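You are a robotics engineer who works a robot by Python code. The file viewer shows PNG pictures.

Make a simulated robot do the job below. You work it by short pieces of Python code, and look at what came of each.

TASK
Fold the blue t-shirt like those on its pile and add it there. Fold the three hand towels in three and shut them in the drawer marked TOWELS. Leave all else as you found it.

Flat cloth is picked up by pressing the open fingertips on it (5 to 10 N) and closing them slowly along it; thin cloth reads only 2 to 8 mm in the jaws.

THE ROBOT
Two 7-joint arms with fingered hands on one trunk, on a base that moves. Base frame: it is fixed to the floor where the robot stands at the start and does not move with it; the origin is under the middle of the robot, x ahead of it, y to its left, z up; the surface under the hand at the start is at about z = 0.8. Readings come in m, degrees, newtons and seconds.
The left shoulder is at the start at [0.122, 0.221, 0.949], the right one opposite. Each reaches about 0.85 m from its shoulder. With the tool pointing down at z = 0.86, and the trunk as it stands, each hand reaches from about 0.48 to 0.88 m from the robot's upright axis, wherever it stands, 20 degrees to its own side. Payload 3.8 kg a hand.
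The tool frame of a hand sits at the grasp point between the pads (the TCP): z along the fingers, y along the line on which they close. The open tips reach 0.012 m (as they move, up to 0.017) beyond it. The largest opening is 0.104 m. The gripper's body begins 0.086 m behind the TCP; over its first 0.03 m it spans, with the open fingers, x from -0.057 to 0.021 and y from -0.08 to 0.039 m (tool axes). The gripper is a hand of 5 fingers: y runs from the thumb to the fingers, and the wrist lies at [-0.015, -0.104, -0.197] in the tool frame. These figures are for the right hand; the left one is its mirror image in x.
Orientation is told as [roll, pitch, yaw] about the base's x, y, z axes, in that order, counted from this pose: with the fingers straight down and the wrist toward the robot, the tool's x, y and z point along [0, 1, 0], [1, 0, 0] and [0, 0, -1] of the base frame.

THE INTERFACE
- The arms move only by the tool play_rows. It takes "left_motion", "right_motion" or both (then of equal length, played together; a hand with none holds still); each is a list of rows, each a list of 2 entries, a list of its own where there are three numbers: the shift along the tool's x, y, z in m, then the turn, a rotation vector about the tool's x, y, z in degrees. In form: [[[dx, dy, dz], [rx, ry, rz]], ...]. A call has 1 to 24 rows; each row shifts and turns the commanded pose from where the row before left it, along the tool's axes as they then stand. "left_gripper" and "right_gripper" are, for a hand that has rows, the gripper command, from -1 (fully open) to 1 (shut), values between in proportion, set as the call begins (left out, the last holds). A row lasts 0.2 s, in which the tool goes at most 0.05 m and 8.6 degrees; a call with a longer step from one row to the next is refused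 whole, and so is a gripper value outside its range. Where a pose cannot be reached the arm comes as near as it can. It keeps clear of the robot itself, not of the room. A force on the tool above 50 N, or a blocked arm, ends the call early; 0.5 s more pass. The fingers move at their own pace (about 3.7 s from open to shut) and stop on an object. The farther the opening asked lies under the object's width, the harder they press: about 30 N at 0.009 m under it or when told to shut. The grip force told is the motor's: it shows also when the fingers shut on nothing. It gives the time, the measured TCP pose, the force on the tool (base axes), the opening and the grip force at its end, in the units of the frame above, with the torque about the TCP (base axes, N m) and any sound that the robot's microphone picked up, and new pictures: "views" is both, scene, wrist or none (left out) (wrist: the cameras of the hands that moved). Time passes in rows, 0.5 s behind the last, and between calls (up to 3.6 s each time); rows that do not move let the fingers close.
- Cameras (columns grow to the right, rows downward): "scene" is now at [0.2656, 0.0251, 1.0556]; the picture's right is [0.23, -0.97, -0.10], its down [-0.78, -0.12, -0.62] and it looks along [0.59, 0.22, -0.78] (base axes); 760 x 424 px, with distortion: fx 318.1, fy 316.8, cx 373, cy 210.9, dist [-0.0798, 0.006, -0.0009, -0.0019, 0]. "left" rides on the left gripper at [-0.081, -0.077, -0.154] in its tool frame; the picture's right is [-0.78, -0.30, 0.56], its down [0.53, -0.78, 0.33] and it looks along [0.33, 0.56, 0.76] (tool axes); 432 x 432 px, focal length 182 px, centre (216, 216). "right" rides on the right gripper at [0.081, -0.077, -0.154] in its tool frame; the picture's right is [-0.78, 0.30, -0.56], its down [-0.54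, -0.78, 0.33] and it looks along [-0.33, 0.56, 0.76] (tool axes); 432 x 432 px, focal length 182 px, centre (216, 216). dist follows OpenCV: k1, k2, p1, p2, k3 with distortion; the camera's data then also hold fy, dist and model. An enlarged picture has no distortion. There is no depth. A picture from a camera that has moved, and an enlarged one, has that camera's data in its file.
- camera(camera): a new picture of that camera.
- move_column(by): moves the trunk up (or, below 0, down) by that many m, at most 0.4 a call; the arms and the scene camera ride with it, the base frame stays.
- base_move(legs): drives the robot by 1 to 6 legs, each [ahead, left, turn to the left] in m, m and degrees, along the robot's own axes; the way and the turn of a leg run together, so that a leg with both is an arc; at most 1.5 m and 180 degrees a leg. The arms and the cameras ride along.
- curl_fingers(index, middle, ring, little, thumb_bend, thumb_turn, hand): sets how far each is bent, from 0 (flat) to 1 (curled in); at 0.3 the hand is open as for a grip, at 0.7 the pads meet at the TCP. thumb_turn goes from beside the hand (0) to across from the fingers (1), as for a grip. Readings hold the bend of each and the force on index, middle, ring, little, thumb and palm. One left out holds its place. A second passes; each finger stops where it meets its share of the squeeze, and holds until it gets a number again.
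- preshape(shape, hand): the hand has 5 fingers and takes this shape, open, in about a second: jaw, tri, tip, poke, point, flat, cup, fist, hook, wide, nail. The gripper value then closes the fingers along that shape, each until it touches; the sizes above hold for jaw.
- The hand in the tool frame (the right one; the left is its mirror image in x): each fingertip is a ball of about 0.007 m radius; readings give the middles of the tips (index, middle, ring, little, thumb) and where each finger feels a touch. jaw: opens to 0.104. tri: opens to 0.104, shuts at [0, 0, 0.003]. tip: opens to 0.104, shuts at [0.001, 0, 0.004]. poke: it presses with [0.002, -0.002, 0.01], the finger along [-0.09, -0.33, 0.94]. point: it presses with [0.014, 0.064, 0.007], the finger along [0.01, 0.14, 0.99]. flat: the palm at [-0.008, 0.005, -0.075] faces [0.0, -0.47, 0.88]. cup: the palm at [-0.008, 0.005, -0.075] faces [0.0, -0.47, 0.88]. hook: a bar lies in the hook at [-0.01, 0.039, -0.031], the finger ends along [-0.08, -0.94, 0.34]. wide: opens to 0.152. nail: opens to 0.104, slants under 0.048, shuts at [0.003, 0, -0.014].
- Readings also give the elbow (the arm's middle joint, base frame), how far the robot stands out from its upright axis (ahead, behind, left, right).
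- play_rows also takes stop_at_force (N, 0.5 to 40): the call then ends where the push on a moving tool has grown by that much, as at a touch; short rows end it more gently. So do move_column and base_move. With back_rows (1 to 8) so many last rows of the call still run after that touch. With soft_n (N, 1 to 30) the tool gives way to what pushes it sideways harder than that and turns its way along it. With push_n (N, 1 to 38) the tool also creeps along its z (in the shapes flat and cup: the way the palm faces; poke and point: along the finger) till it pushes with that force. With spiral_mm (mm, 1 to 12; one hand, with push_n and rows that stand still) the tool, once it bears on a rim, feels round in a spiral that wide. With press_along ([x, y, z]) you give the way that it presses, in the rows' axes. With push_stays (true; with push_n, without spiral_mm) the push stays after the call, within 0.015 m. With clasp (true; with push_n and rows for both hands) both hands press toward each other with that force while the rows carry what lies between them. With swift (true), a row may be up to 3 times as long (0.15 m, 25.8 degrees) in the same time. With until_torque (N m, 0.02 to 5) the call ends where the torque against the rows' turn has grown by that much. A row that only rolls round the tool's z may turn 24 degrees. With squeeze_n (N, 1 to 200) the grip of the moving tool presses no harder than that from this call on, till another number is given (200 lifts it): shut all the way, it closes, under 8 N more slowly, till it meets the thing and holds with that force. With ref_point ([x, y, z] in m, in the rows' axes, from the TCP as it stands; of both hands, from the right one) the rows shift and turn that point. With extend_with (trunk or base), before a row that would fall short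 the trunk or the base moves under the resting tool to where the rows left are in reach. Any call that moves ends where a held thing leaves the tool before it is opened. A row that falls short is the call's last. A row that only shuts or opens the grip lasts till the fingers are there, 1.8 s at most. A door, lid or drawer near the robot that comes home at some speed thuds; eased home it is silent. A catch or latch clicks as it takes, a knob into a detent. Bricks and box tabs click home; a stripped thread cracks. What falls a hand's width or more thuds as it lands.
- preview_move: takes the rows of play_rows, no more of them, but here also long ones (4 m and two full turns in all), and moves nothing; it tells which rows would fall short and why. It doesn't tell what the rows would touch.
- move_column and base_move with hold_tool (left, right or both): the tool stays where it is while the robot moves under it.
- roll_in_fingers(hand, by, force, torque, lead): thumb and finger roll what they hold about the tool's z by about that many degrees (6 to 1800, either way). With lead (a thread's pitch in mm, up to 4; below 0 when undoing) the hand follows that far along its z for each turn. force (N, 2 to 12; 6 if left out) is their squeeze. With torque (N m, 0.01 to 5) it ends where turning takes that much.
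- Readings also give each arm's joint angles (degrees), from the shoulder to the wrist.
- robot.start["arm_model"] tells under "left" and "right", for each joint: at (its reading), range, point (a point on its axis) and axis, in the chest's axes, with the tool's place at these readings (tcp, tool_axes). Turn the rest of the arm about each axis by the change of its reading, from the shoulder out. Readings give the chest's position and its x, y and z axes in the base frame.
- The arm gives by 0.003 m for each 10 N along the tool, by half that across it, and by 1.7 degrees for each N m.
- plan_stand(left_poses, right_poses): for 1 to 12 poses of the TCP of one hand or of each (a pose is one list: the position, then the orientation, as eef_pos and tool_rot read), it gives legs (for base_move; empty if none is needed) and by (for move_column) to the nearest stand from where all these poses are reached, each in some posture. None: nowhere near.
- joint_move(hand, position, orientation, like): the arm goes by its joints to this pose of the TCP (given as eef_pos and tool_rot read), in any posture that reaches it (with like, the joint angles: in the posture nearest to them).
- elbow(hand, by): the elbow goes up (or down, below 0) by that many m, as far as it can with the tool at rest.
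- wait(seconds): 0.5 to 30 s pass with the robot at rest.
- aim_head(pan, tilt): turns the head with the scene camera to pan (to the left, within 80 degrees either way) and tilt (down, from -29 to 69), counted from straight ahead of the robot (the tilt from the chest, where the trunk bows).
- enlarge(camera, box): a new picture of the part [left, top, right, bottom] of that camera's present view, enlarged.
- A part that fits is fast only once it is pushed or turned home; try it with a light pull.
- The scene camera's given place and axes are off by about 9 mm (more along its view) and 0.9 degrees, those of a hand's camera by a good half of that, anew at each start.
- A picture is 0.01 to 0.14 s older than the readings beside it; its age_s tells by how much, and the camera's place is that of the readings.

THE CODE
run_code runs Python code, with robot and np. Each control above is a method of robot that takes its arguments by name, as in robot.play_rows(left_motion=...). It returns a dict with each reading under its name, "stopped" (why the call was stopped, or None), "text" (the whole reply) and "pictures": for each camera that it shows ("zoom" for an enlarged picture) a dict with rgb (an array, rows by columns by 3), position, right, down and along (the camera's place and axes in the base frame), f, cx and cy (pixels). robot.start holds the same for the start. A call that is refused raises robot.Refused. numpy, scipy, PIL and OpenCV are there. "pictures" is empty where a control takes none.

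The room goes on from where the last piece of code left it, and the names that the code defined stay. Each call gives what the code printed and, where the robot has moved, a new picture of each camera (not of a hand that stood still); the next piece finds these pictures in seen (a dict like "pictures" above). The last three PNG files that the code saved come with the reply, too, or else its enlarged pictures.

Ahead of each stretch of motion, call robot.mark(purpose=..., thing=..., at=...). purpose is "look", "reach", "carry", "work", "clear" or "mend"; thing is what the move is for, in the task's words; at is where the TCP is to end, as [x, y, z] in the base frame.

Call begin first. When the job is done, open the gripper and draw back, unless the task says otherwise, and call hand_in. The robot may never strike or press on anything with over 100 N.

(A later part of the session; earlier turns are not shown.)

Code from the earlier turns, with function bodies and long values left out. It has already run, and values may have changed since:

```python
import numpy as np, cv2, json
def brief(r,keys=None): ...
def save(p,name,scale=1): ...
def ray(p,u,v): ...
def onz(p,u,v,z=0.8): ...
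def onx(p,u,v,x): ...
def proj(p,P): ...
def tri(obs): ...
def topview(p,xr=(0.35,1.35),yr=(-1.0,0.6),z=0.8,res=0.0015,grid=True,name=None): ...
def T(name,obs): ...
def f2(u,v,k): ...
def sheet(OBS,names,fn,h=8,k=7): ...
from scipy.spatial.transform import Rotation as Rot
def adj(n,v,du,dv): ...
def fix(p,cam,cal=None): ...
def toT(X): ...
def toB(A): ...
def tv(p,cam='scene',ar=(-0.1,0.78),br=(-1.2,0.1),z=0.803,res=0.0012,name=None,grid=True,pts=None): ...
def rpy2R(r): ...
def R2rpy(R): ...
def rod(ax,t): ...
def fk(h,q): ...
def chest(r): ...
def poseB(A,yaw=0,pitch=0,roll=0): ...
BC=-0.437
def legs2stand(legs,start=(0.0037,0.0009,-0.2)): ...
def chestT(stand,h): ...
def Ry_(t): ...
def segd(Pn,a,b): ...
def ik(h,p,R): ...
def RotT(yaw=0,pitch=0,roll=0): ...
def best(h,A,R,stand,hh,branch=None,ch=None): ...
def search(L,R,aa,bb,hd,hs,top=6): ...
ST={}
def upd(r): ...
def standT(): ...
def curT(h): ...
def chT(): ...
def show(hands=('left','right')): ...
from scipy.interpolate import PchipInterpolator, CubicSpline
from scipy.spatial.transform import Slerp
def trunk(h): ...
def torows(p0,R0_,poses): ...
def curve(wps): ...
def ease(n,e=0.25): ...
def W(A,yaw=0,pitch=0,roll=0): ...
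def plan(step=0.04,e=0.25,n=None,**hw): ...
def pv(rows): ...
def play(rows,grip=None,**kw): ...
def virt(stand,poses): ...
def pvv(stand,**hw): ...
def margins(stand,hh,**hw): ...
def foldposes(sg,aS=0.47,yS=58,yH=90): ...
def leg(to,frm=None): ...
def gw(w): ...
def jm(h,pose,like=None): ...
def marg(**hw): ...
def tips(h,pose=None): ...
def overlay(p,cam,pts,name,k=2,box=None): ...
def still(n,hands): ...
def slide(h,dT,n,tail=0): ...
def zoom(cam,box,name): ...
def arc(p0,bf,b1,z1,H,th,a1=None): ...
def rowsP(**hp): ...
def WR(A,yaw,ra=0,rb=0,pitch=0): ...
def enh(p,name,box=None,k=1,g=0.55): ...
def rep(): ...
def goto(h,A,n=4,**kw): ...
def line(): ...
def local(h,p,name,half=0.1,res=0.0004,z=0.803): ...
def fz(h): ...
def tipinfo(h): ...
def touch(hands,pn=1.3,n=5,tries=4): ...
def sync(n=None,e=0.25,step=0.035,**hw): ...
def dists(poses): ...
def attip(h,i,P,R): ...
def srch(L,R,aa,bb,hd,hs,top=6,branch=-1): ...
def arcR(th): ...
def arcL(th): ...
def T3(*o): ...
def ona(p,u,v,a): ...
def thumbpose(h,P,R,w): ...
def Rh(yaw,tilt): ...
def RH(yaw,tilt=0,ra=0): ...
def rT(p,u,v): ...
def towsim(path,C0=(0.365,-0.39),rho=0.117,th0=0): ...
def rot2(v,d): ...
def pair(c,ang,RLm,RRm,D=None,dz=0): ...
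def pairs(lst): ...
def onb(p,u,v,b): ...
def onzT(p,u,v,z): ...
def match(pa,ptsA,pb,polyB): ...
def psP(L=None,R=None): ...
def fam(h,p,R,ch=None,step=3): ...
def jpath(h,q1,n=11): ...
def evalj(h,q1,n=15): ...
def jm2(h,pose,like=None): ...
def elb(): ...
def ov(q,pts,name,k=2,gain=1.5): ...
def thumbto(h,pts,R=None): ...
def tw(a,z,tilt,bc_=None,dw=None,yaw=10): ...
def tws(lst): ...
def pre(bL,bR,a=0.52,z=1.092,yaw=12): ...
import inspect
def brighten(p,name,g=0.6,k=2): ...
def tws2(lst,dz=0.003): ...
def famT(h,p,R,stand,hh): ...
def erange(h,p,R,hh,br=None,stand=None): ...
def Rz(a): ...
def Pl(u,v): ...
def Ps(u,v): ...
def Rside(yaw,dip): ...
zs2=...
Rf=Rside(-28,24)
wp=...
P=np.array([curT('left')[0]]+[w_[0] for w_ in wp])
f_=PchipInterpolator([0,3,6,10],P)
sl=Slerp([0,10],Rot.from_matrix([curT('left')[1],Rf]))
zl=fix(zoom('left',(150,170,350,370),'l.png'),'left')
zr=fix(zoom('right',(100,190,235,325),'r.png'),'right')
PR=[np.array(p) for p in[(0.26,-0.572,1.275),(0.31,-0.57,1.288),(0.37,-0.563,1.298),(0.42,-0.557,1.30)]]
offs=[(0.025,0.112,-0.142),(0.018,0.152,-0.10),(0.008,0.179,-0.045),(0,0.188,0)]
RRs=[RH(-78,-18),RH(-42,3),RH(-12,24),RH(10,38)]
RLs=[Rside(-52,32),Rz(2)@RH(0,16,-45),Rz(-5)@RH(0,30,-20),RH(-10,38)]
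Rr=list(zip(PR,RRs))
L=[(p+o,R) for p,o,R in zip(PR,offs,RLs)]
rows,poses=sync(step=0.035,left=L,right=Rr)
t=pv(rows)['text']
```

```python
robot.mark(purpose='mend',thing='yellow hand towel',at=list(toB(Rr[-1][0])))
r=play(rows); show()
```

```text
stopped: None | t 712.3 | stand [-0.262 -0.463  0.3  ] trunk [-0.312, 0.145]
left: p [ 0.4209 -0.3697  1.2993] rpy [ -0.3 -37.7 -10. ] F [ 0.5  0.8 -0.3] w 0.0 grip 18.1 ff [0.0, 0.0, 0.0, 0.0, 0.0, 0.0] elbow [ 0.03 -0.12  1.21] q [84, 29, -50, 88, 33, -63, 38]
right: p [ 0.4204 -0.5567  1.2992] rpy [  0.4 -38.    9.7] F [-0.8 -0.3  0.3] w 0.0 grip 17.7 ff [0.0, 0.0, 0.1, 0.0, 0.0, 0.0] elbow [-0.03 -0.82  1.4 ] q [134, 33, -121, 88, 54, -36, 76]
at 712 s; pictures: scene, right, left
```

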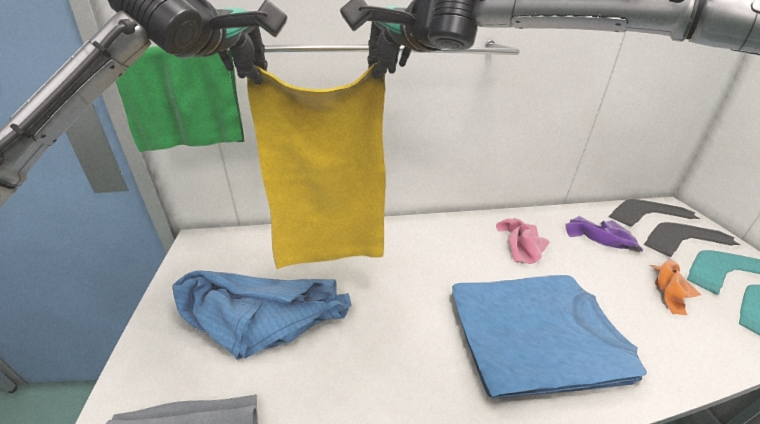

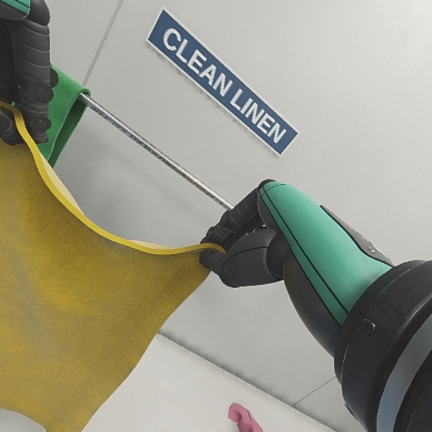

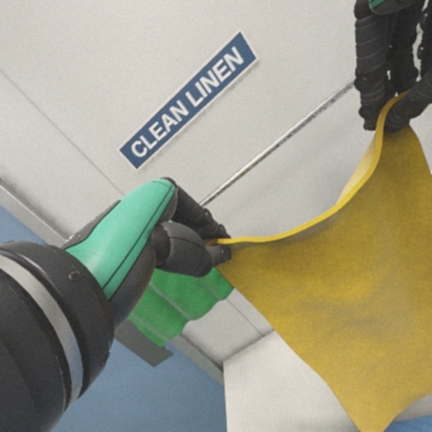

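```python
robot.mark(purpose='carry',thing='yellow hand towel',at=list(toB(np.array([0.15,-0.295,1.25]))))
r=upd(robot.elbow(hand='right',by=-0.18))
r=upd(robot.base_move(legs=[leg((-0.55,-0.193,0))])); show(); print(elb())
r=upd(robot.aim_head(pan=0,tilt=32))
```

```text
stopped: None | t 718.4 | stand [-0.543 -0.193 -0.1  ] trunk [-0.312, 0.145]
left: p [ 0.1345 -0.1036  1.2998] rpy [ -0.4 -37.8 -10.4] F [0.3 1.3 0.1] w 0.0 grip 18.0 ff [0.1, 0.0, 0.0, 0.0, 0.1, 0.0] elbow [-0.25  0.15  1.21] q [84, 29, -50, 88, 32, -63, 38]
right: p [ 0.1328 -0.2915  1.3004] rpy [  0.4 -38.1   9.2] F [-0.6 -0.1  0.5] w 0.0 grip 18.2 ff [0.0, 0.0, 0.1, 0.1, 0.0, 0.0] elbow [-0.26 -0.55  1.22] q [86, 31, -54, 88, 33, -62, 41]
{'left': array([-0.253,  0.149,  1.213]), 'right': array([-0.26 , -0.546,  1.222])}
at 720 s; pictures: scene, right, left
```

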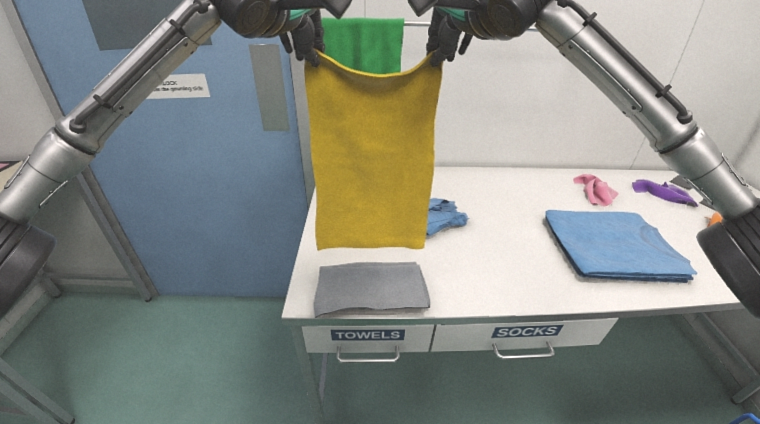

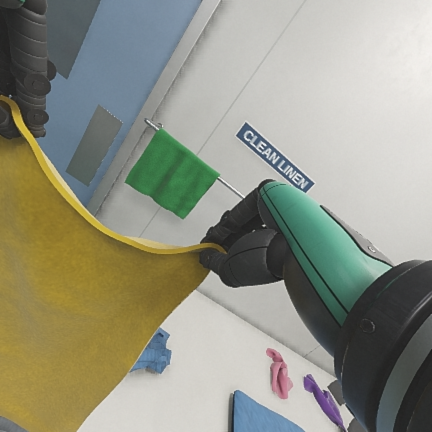

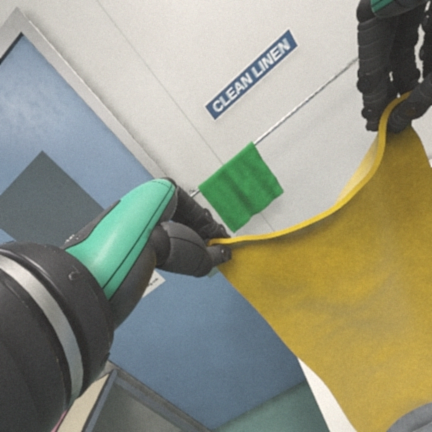

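```python
ps=fix(robot.camera(camera='scene')['pictures']['scene'],'scene'); brighten(ps,'s.png',0.9,2)
zl=fix(zoom('left',(290,330,432,432),'l.png'),'left'); zr=fix(zoom('right',(0,330,140,432),'r.png'),'right')
```

```text
at 723 s; pictures: s.png, l.png, r.png
```

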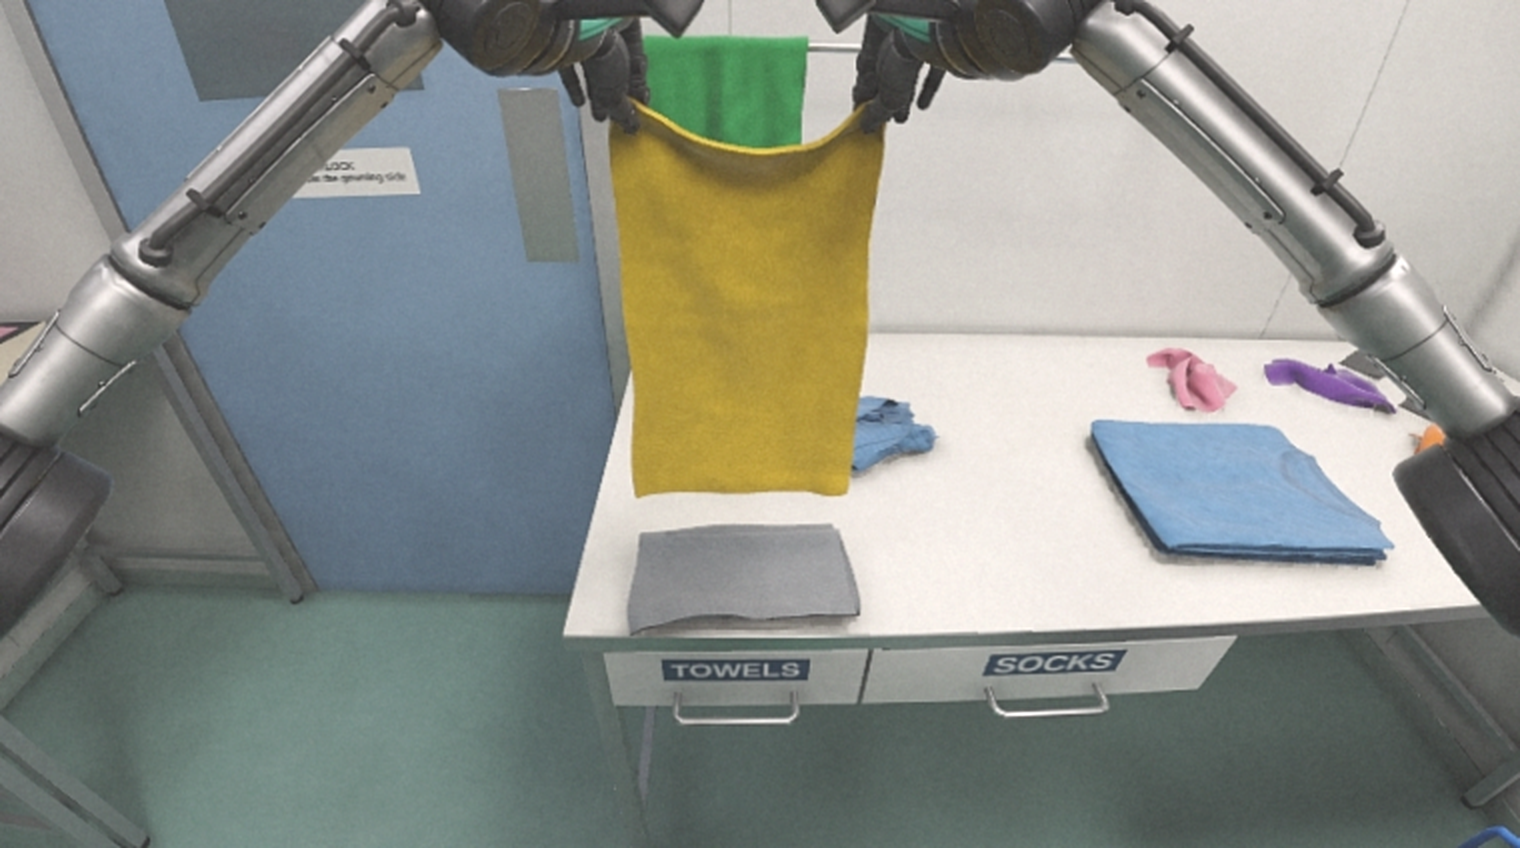

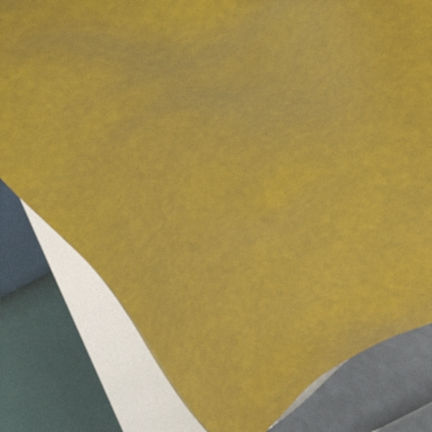

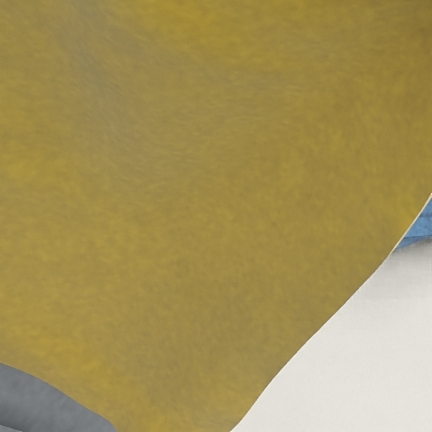

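```python
B=np.array([(637,497),(660,493),(720,492),(790,491),(825,494),(847,494)])/2
match(zl,np.array([(275,422),(320,375),(370,347),(425,324)]),ps,B); match(zr,np.array([(3,364),(60,390),(113,425)]),ps,B)
print([ona(ps,637/2,497/2,a) for a in(0.10,0.12,0.14)],[ona(ps,847/2,494/2,a) for a in(0.10,0.12,0.14)])
print('table corner',onzT(ps,564/2,634/2,0.8),'grey',[onzT(ps,u/2,v/2,z) for u,v,z in[(630,633,0.808),(858,613,0.82),(838,530,0.822),(640,534,0.82)]])
print('pinches',[ona(ps,u/2,v/2,0.135) for u,v in[(611,125),(632,118),(872,118),(885,128),(760,152)]])
```

```text
[275 422] [330. 246.] (array([ 0.124 , -0.1013,  0.8965]), [0.0001, 0.0001])
[320 375] [345. 246.] (array([ 0.135 , -0.1339,  0.8876]), [0.0007, 0.0007])
[370 347] [356. 246.] (array([ 0.1367, -0.1616,  0.8868]), [0.0007, 0.0007])
[425 324] [369. 246.] (array([ 0.1357, -0.1904,  0.8883]), [0.0002, 0.0002])
[  3 364] [378. 246.] (array([ 0.1257, -0.21  ,  0.8975]), [0.0003, 0.0003])
[ 60 390] [389. 246.] (array([ 0.1241, -0.2378,  0.8992]), [0.0007, 0.0007])
[113 425] [403. 246.] (array([ 0.1191, -0.2685,  0.9019]), [0.0001, 0.0001])
[array([ 0.1   , -0.079 ,  0.9118]), array([ 0.12  , -0.075 ,  0.8938]), array([ 0.14  , -0.0709,  0.8758])] [array([ 0.1   , -0.3113,  0.9162]), array([ 0.12  , -0.3161,  0.8983]), array([ 0.14  , -0.3208,  0.8805])]
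table corner [ 0.    -0.001  0.8  ] grey [array([-0.004, -0.075,  0.808]), array([ 0.012, -0.322,  0.82 ]), array([ 0.138, -0.316,  0.822]), array([ 0.134, -0.07 ,  0.82 ])]
pinches [array([ 0.135 , -0.0845,  1.2885]), array([ 0.135 , -0.1022,  1.2939]), array([ 0.135 , -0.2989,  1.2965]), array([ 0.135 , -0.3106,  1.2889]), array([ 0.135 , -0.2073,  1.2676])]
at 723 s; pictures: none, as the robot has not moved
```

```python
DW=0.2; bc=-0.1975
L,Rr=tws([(0.150,1.27,36),(0.156,1.236,35),(0.148,1.220,35),(0.118,1.206,35),(0.066,1.172,35),(0.003,1.121,35)])
for p,R in L[-1:]: print(erange('left',p,R,0.25,-1))
rows,poses=sync(step=0.018,left=L,right=Rr); print(len(rows['left']))
t=pv(rows)['text']; print(t[:100])
if t.startswith('every row'):
    robot.mark(purpose='work',thing='yellow hand towel',at=list(toB(Rr[-1][0])))
    r=play(rows); show()
    zs=fix(zoom('scene',(260,210,480,335),'s.png'),'scene'); brighten(zs,'s.png',0.8,1.5)
```

```text
(0.34, 'low', [-0.4, -0.0, 0.97], 'fwd', [-0.33, 0.24, 1.29], 'best m', 19)
15
every row is in reach
left fingertips at the last pose, as now bent (base frame): [[0.417, 0.099, 1.
stopped: None | t 726.1 | stand [-0.543 -0.193 -0.1  ] trunk [-0.312, 0.145]
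left: p [ 0.0029 -0.0968  1.1214] rpy [  0.2 -35.  -10. ] F [ 0.4  0.5 -0.5] w 0.0 grip 18.0 ff [0.0, 0.1, 0.1, 0.1, 0.0, 0.0] elbow [-0.34  0.23  1.12] q [56, 48, -54, 126, 14, -67, 60]
right: p [ 0.0026 -0.2974  1.1211] rpy [ -0.2 -34.9  10. ] F [-0.3  0.2  0.2] w 0.0 grip 18.3 ff [0.1, 0.0, 0.0, 0.0, 0.1, 0.1] elbow [-0.34 -0.63  1.14] q [60, 50, -58, 125, 15, -66, 62]
at 727 s; pictures: scene, right, left, s.png
```

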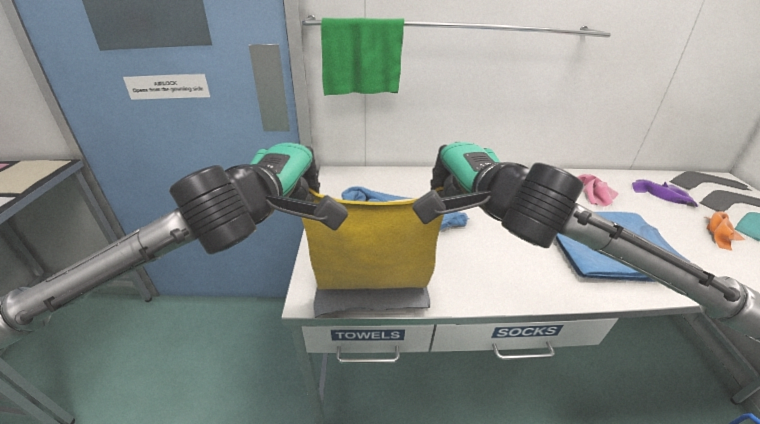

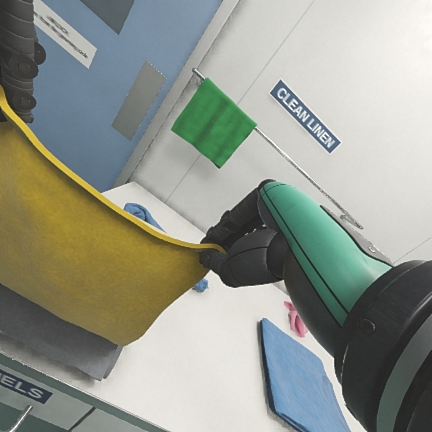

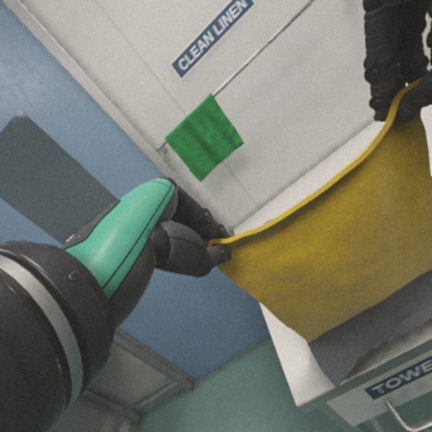

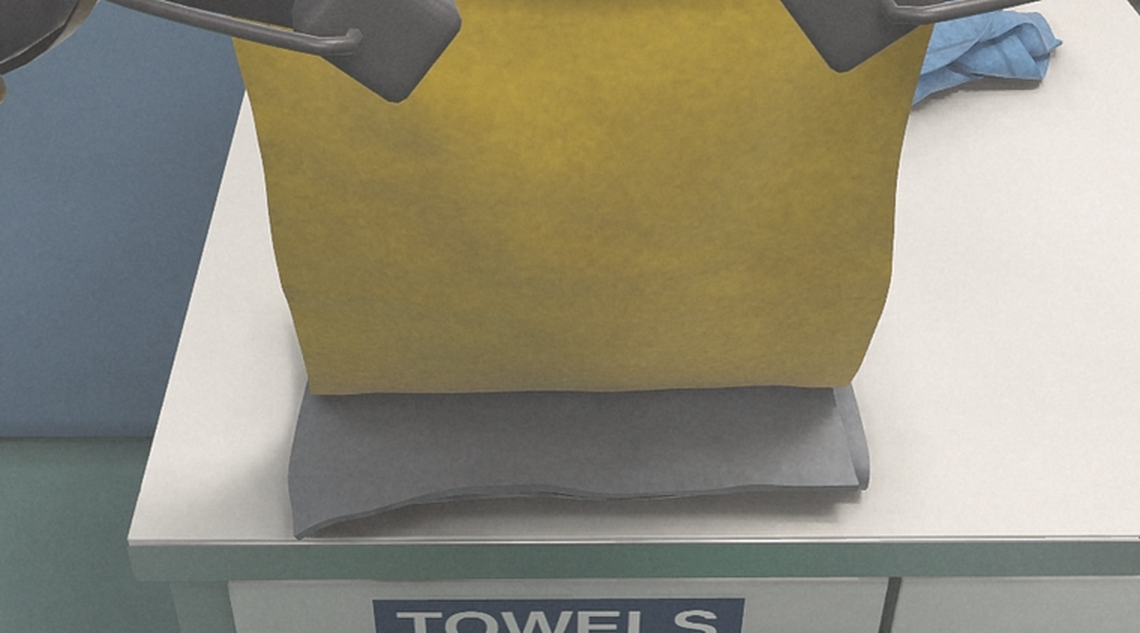

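```python
print([onzT(zs,u/1.5,v/1.5,0.826) for u,v in[(310,394),(570,391),(850,387)]])
pl=fix(robot.camera(camera='left')['pictures']['left'],'left'); pr=fix(robot.camera(camera='right')['pictures']['right'],'right')
print([onzT(pl,u,v,0.826) for u,v in[(307,341),(370,308),(425,277)]],[onzT(pr,u,v,0.826) for u,v in[(5,286),(70,320),(122,346)]])
```

```text
[array([ 0.058, -0.075,  0.826]), array([ 0.059, -0.194,  0.826]), array([ 0.061, -0.323,  0.826])]
[array([ 0.062, -0.071,  0.826]), array([ 0.059, -0.194,  0.826]), array([ 0.059, -0.29 ,  0.826])] [array([ 0.053, -0.107,  0.826]), array([ 0.054, -0.217,  0.826]), array([ 0.056, -0.317,  0.826])]
at 727 s; pictures: none, as the robot has not moved
```

```python
L,Rr=tws([(0.002,1.108,35),(0.035,1.087,35),(0.088,1.035,33),(0.143,0.981,30)])
rows,poses=sync(step=0.016,left=L,right=Rr); print(len(rows['left']))
t=pv(rows)['text']; print(t[:100])
if t.startswith('every row'):
    robot.mark(purpose='work',thing='yellow hand towel',at=list(toB(Rr[-1][0])))
    r=play(rows); show()
    zs=fix(zoom('scene',(260,210,480,335),'s.png'),'scene'); brighten(zs,'s.png',0.8,1.5)
```

```text
15
every row is in reach
left fingertips at the last pose, as now bent (base frame): [[0.555, 0.123, 0.
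stopped: None | t 730.2 | stand [-0.543 -0.193 -0.1  ] trunk [-0.312, 0.145]
left: p [ 0.1423 -0.0992  0.9806] rpy [ -0.2 -30.1 -10. ] F [0.1 0.6 0.1] w 0.0 grip 18.0 ff [0.0, 0.1, 0.0, 0.1, 0.0, 0.0] elbow [-0.3   0.16  1.09] q [56, 31, -60, 83, 10, -42, 55]
right: p [ 0.1439 -0.2964  0.9817] rpy [  0.2 -30.6  10.1] F [-0.5  0.1  0.3] w 0.0 grip 17.9 ff [0.0, 0.0, 0.0, 0.1, 0.0, 0.1] elbow [-0.3  -0.55  1.1 ] q [59, 32, -64, 83, 10, -40, 57]
at 731 s; pictures: scene, right, left, s.png
```

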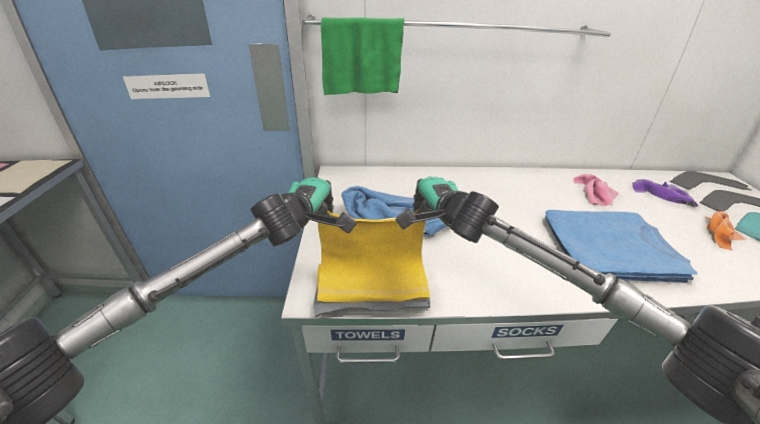

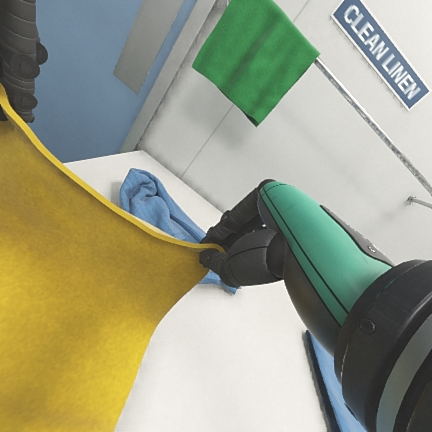

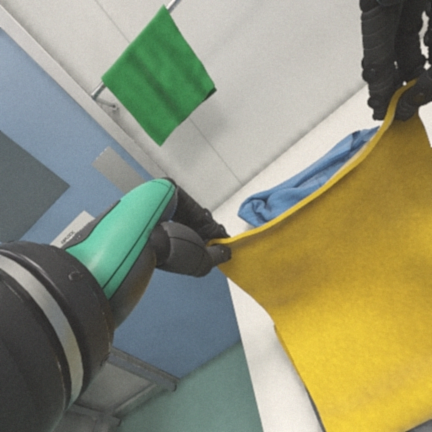

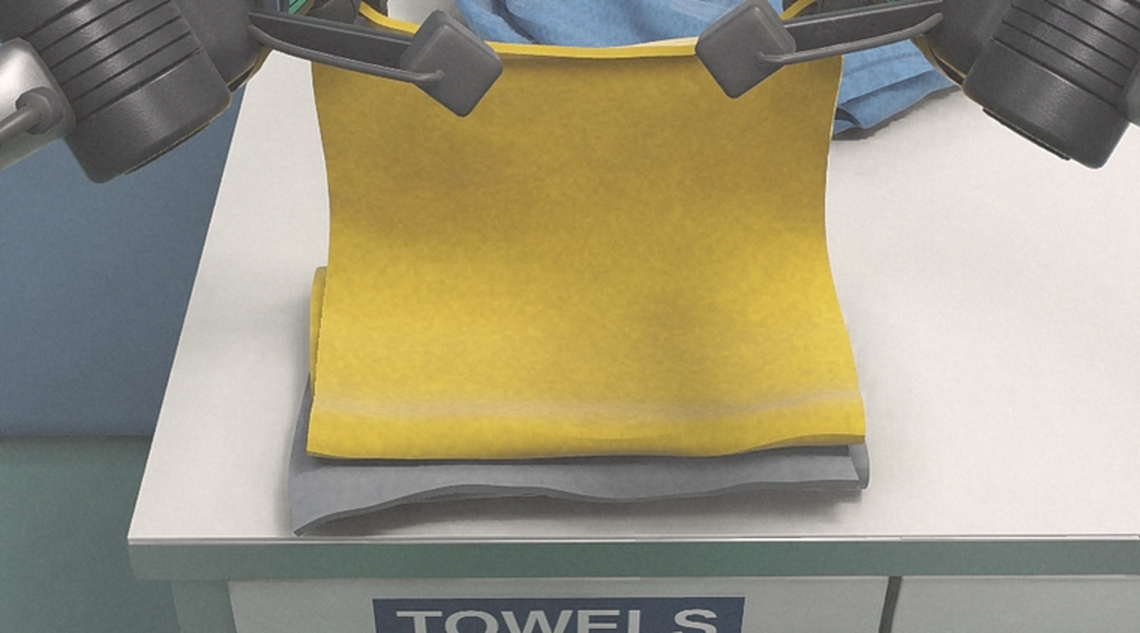

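```python
print('near fold',[onzT(zs,u/1.5,v/1.5,0.828) for u,v in[(308,453),(500,458),(700,457),(863,443)]])
print('E0',[onzT(zs,318/1.5,267/1.5,z) for z in(0.81,0.82,0.83)])
pl=fix(robot.camera(camera='left')['pictures']['left'],'left'); print(T3((zs,318/1.5,267/1.5),(pl,274,326)))
print('grey E1',[onzT(zs,u/1.5,v/1.5,0.82) for u,v in[(470,487),(620,497),(855,486)]])
```

```text
near fold [array([ 0.022, -0.079,  0.828]), array([ 0.019, -0.163,  0.828]), array([ 0.019, -0.25 ,  0.828]), array([ 0.026, -0.323,  0.828])]
E0 [array([ 0.154, -0.065,  0.81 ]), array([ 0.144, -0.067,  0.82 ]), array([ 0.134, -0.069,  0.83 ])]
(array([ 0.1396, -0.068 ,  0.8246]), [0.0, 0.0])
grey E1 [array([ 0.01, -0.15,  0.82]), array([ 0.004, -0.215,  0.82 ]), array([ 0.01 , -0.318,  0.82 ])]
at 731 s; pictures: none, as the robot has not moved
```

```python
L,Rr=tws([(0.119,0.954,26),(0.077,0.908,19),(0.038,0.872,10)])
rows,poses=sync(step=0.016,left=L,right=Rr); print(len(rows['left']))
t=pv(rows)['text']; print(t[:100])
if t.startswith('every row'):
    robot.mark(purpose='work',thing='yellow hand towel',at=list(toB(Rr[-1][0])))
    r=play(rows); show()
    zs=fix(zoom('scene',(260,210,480,335),'s.png'),'scene'); brighten(zs,'s.png',0.8,1.5)
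```

```text
10
every row is in reach
left fingertips at the last pose, as now bent (base frame): [[0.451, 0.106, 0.
stopped: None | t 732.9 | stand [-0.543 -0.193 -0.1  ] trunk [-0.312, 0.145]
left: p [ 0.0375 -0.0967  0.8715] rpy [  0.2 -10.1  -9.9] F [-0.1 -0.4  0.4] w 0.0 grip 18.1 ff [0.0, 0.0, 0.0, 0.0, 0.0, 0.1] elbow [-0.33  0.18  1.08] q [50, 36, -65, 93, 21, -54, 52]
right: p [ 0.036  -0.2974  0.8723] rpy [-0.  -9.4 10. ] F [-0.2  0.5  0. ] w 0.0 grip 17.9 ff [0.1, 0.1, 0.0, 0.0, 0.0, 0.1] elbow [-0.32 -0.57  1.09] q [54, 37, -69, 92, 23, -53, 53]
at 733 s; pictures: scene, right, left, s.png
```

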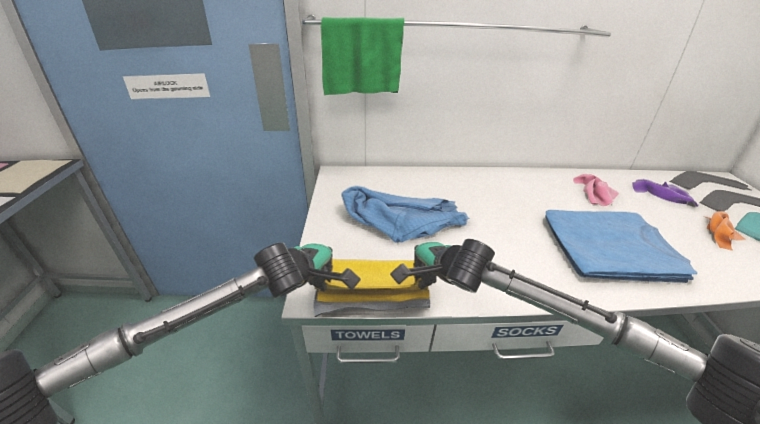

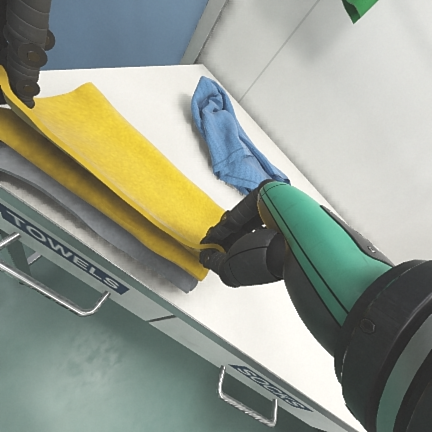

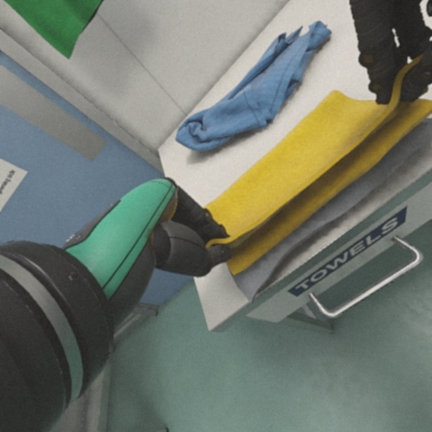

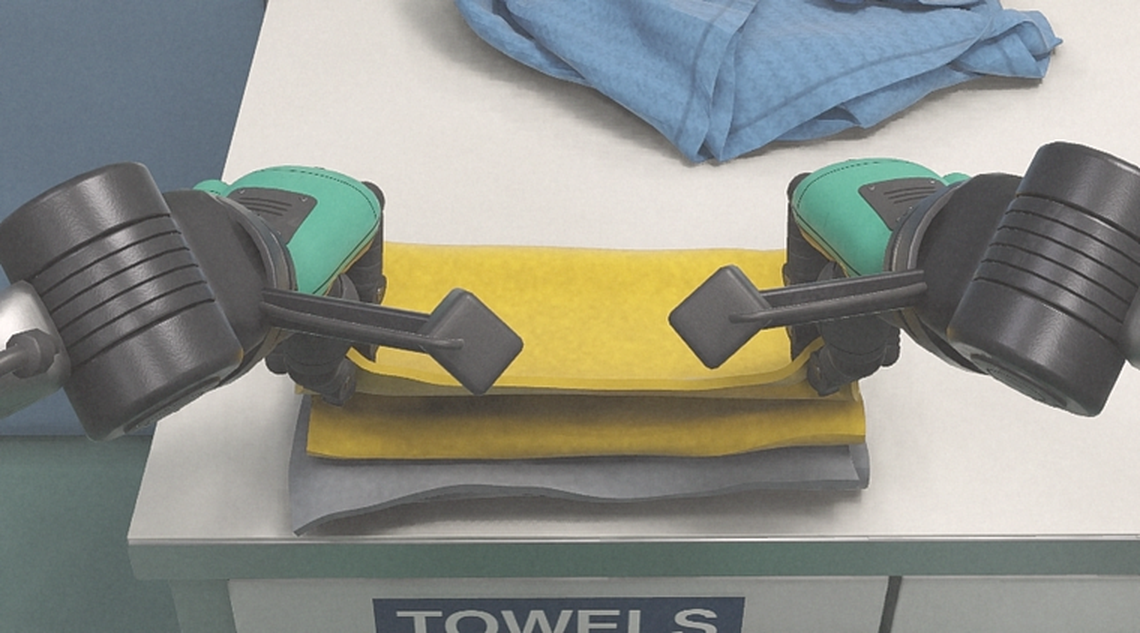

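```python
robot.mark(purpose='clear',thing='yellow hand towel',at=list(toB(curT('right')[0]+[0,0,0.012])))
rows={h:[[[0,0,0],[0,0,0]]]*3+slide(h,[0,0,0.012],6) for h in('left','right')}
r=play(rows,grip={'left':gw(0.096),'right':gw(0.096)}); show()
zs=fix(zoom('scene',(260,210,480,335),'s.png'),'scene'); brighten(zs,'s.png',0.8,1.5)
```

```text
stopped: None | t 735.8 | stand [-0.543 -0.193 -0.1  ] trunk [-0.312, 0.145]
left: p [ 0.0387 -0.0967  0.884 ] rpy [  0.2 -10.1  -9.9] F [-0.5 -0.3  0.2] w 0.0959 grip 0.1 ff [0.0, 0.0, 0.1, 0.1, 0.0, 0.0] elbow [-0.32  0.18  1.08] q [51, 36, -65, 94, 22, -56, 52]
right: p [ 0.0364 -0.2976  0.8841] rpy [ 0.  -9.3 10. ] F [-0.1  0.2 -0.1] w 0.093 grip 0.0 ff [0.0, 0.0, 0.1, 0.1, 0.1, 0.0] elbow [-0.32 -0.57  1.09] q [55, 38, -70, 93, 25, -54, 54]
at 736 s; pictures: scene, right, left, s.png
```

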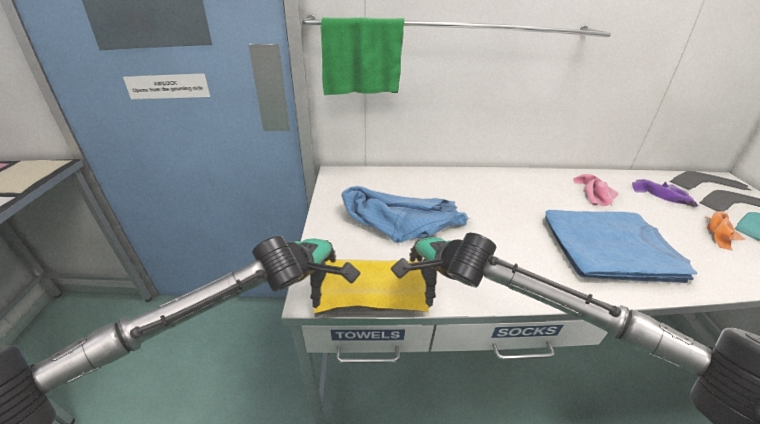

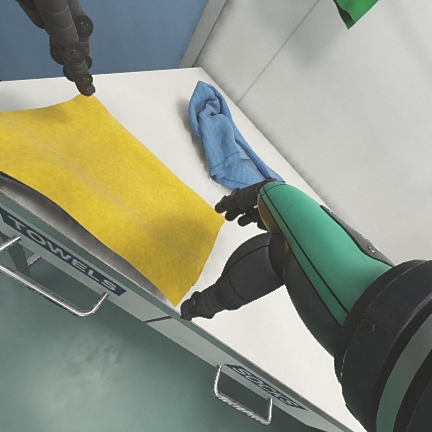

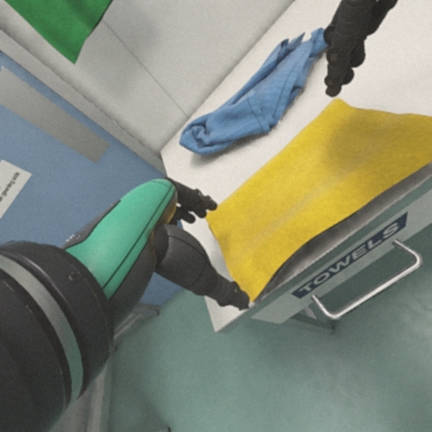

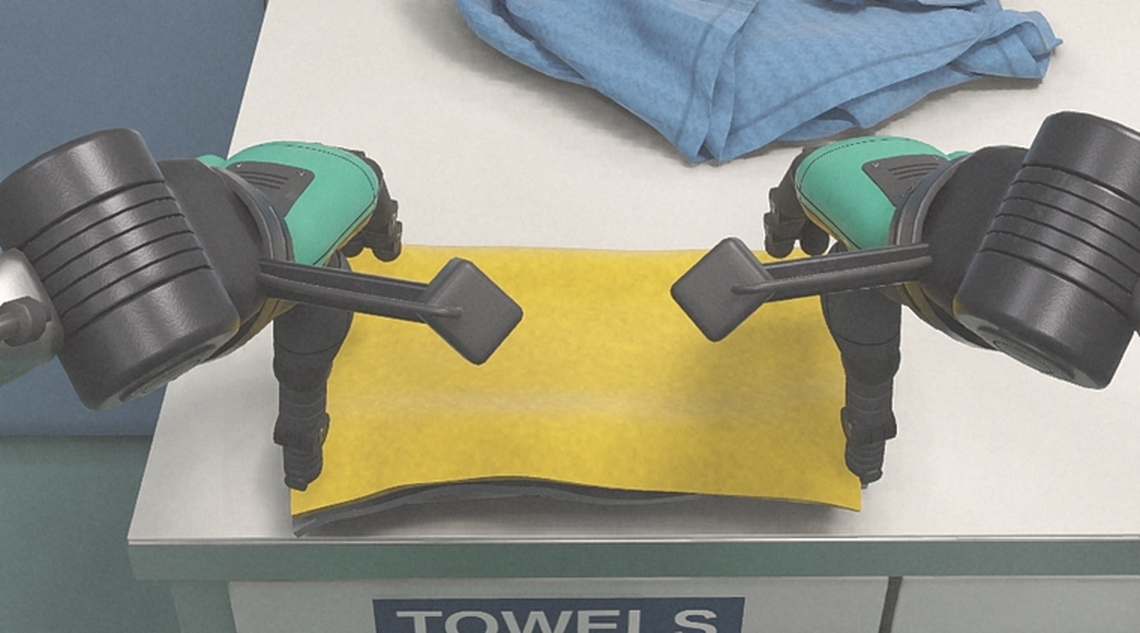

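```python
print(robot.start['text'][:1500])
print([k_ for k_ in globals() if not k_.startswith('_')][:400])
```

```text
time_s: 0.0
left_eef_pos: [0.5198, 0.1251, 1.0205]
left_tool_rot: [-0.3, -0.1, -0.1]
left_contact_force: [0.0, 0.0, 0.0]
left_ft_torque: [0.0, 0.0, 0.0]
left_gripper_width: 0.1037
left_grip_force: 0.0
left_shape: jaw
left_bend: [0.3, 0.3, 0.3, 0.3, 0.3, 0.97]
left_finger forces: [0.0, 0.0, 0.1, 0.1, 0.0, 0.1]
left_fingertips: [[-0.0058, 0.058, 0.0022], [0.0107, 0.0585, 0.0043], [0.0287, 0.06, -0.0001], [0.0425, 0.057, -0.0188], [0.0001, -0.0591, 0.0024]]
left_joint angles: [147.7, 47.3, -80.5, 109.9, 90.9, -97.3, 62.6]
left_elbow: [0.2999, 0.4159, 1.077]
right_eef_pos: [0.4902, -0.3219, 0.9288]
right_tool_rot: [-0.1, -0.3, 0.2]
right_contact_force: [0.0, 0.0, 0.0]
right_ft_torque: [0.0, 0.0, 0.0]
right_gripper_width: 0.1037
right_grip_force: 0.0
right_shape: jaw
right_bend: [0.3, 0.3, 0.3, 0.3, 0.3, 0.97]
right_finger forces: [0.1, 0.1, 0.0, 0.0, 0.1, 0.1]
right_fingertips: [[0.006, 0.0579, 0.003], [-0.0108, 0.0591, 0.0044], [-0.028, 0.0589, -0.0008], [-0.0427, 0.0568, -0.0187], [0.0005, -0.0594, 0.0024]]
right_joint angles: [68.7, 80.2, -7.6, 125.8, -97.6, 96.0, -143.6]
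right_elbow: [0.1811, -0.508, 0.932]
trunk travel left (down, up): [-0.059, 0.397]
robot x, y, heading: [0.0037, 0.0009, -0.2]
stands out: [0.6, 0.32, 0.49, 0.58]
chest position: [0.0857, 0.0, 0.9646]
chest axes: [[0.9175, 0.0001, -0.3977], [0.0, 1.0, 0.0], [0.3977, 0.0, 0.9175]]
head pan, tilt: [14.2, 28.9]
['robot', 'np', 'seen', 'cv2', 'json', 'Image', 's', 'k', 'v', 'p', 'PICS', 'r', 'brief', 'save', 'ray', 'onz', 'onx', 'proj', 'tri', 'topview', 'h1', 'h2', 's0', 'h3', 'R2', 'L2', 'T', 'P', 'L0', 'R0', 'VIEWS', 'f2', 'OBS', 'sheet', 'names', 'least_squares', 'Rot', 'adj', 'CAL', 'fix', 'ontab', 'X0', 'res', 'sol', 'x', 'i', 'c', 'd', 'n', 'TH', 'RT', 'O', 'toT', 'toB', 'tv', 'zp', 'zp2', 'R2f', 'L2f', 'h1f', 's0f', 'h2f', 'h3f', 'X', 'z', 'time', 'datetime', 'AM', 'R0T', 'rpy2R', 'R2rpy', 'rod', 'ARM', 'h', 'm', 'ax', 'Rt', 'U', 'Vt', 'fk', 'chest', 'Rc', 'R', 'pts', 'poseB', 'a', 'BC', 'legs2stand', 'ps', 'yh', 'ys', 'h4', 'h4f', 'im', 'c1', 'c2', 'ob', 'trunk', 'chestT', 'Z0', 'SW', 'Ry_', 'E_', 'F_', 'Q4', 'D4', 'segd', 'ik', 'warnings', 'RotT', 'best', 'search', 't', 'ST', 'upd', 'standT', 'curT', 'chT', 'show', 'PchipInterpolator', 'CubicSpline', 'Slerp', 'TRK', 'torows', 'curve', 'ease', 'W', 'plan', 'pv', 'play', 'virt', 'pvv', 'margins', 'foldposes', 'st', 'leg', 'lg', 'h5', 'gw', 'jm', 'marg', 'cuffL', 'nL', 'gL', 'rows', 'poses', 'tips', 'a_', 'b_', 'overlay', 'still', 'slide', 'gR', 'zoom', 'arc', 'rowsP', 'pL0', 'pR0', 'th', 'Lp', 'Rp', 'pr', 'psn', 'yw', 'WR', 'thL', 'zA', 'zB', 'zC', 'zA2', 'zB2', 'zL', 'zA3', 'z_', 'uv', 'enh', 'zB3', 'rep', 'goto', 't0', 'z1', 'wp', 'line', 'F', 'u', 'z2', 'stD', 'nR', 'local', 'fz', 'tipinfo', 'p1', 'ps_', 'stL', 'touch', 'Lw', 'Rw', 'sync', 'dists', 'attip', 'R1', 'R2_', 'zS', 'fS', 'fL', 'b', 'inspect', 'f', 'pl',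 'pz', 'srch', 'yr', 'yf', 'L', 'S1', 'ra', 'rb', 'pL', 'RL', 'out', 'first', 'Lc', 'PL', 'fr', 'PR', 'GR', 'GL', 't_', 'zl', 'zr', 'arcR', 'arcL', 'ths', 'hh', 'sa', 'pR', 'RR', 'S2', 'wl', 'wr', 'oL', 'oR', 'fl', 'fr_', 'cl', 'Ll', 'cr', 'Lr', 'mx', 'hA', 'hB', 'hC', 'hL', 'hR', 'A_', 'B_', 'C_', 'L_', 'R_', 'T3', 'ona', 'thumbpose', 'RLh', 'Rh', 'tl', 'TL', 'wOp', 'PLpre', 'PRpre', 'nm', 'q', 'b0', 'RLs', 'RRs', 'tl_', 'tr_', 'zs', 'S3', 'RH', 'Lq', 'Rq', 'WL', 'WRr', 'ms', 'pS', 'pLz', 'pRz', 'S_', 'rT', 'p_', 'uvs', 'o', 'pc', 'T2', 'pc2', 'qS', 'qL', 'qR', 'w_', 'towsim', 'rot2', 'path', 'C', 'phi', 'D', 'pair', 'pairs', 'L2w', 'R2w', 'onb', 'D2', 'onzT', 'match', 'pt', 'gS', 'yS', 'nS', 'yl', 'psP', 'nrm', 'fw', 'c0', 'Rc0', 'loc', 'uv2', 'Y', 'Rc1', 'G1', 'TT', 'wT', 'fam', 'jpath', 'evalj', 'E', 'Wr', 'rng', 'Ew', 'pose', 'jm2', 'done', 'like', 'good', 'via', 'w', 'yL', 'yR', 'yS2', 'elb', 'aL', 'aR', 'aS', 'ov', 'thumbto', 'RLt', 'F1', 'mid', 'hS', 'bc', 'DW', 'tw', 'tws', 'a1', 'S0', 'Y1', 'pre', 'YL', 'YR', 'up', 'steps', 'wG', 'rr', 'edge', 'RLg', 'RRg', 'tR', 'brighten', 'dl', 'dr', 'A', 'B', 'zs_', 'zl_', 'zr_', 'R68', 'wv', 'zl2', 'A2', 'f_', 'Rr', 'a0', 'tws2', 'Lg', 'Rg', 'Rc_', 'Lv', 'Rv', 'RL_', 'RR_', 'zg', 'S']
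at 736 s; pictures: none, as the robot has not moved
```

```python
robot.mark(purpose='look',thing='table leg and base',at=list(toB(curT('right')[0])))
r=upd(robot.aim_head(pan=12,tilt=69)); ps=fix(r['pictures']['scene'],'scene'); brighten(ps,'s.png',0.6,2)
print(ST['stands out'])
```

```text
[0.66, 0.36, 0.45, 0.46]
at 737 s; pictures: scene, s.png
```

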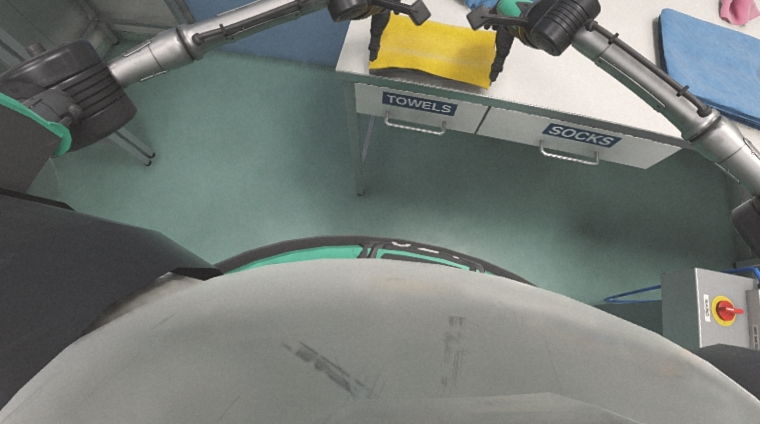

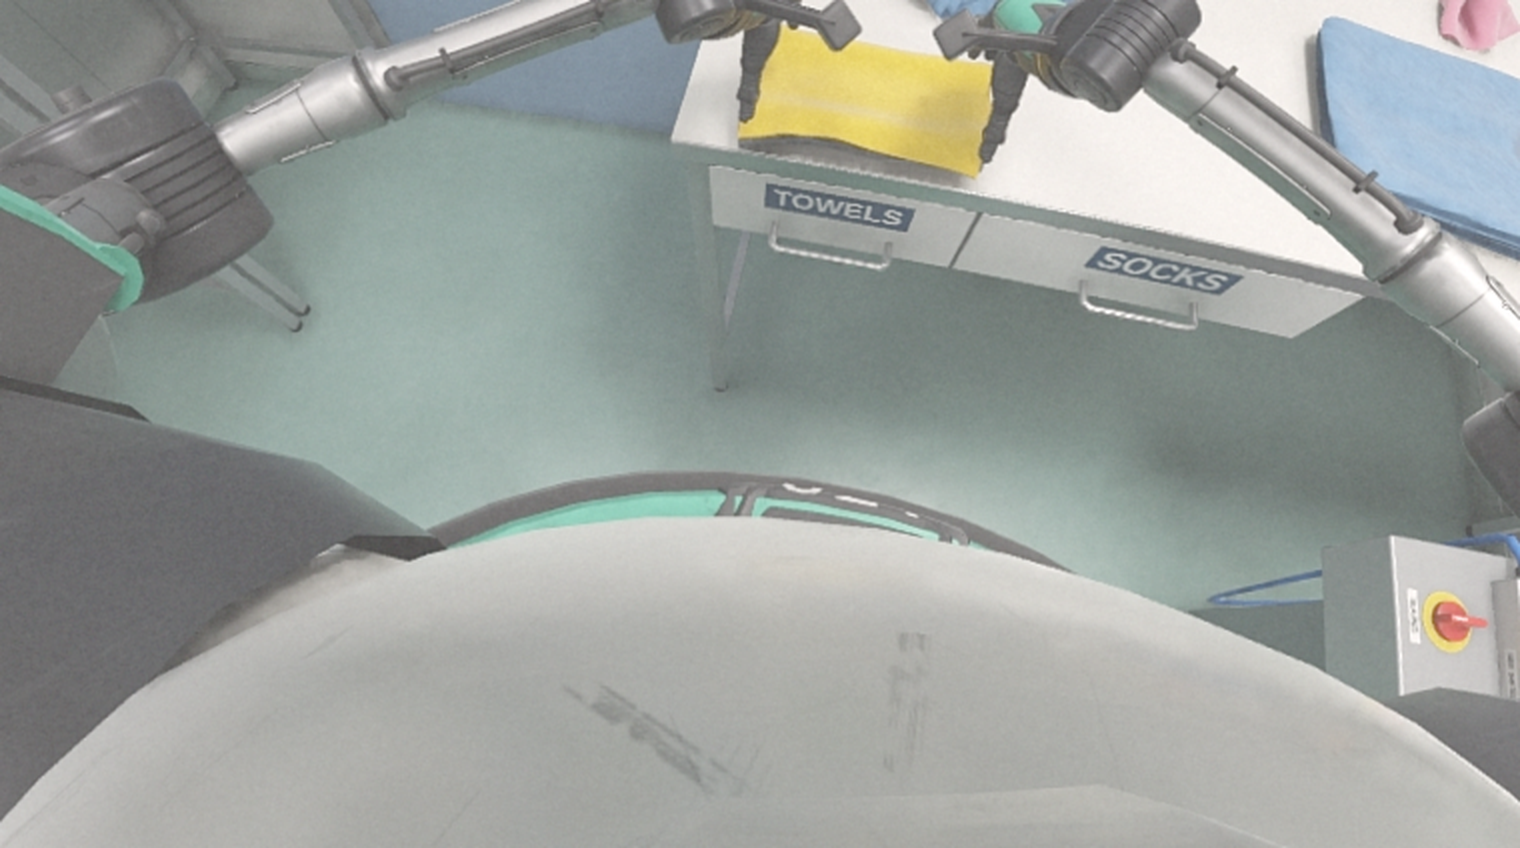

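```python
s_=standT()
for u,v in[(440,520),(560,482),(660,470),(760,472),(900,496)]:
    print([np.round(onzT(ps,u/2,v/2,z)[:2]-s_[:2],3).tolist() for z in(0.03,0.15,0.3,0.5)])
print('leg foot',onzT(ps,720/2,390/2,0.0))
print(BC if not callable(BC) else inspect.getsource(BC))
```

```text
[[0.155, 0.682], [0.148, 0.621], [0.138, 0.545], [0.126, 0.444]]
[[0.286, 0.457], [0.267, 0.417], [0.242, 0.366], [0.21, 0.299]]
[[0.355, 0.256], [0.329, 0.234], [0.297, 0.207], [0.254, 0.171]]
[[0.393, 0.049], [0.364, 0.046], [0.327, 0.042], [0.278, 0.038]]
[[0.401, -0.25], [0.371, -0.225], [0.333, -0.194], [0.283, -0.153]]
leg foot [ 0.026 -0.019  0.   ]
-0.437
at 737 s; pictures: none, as the robot has not moved
```

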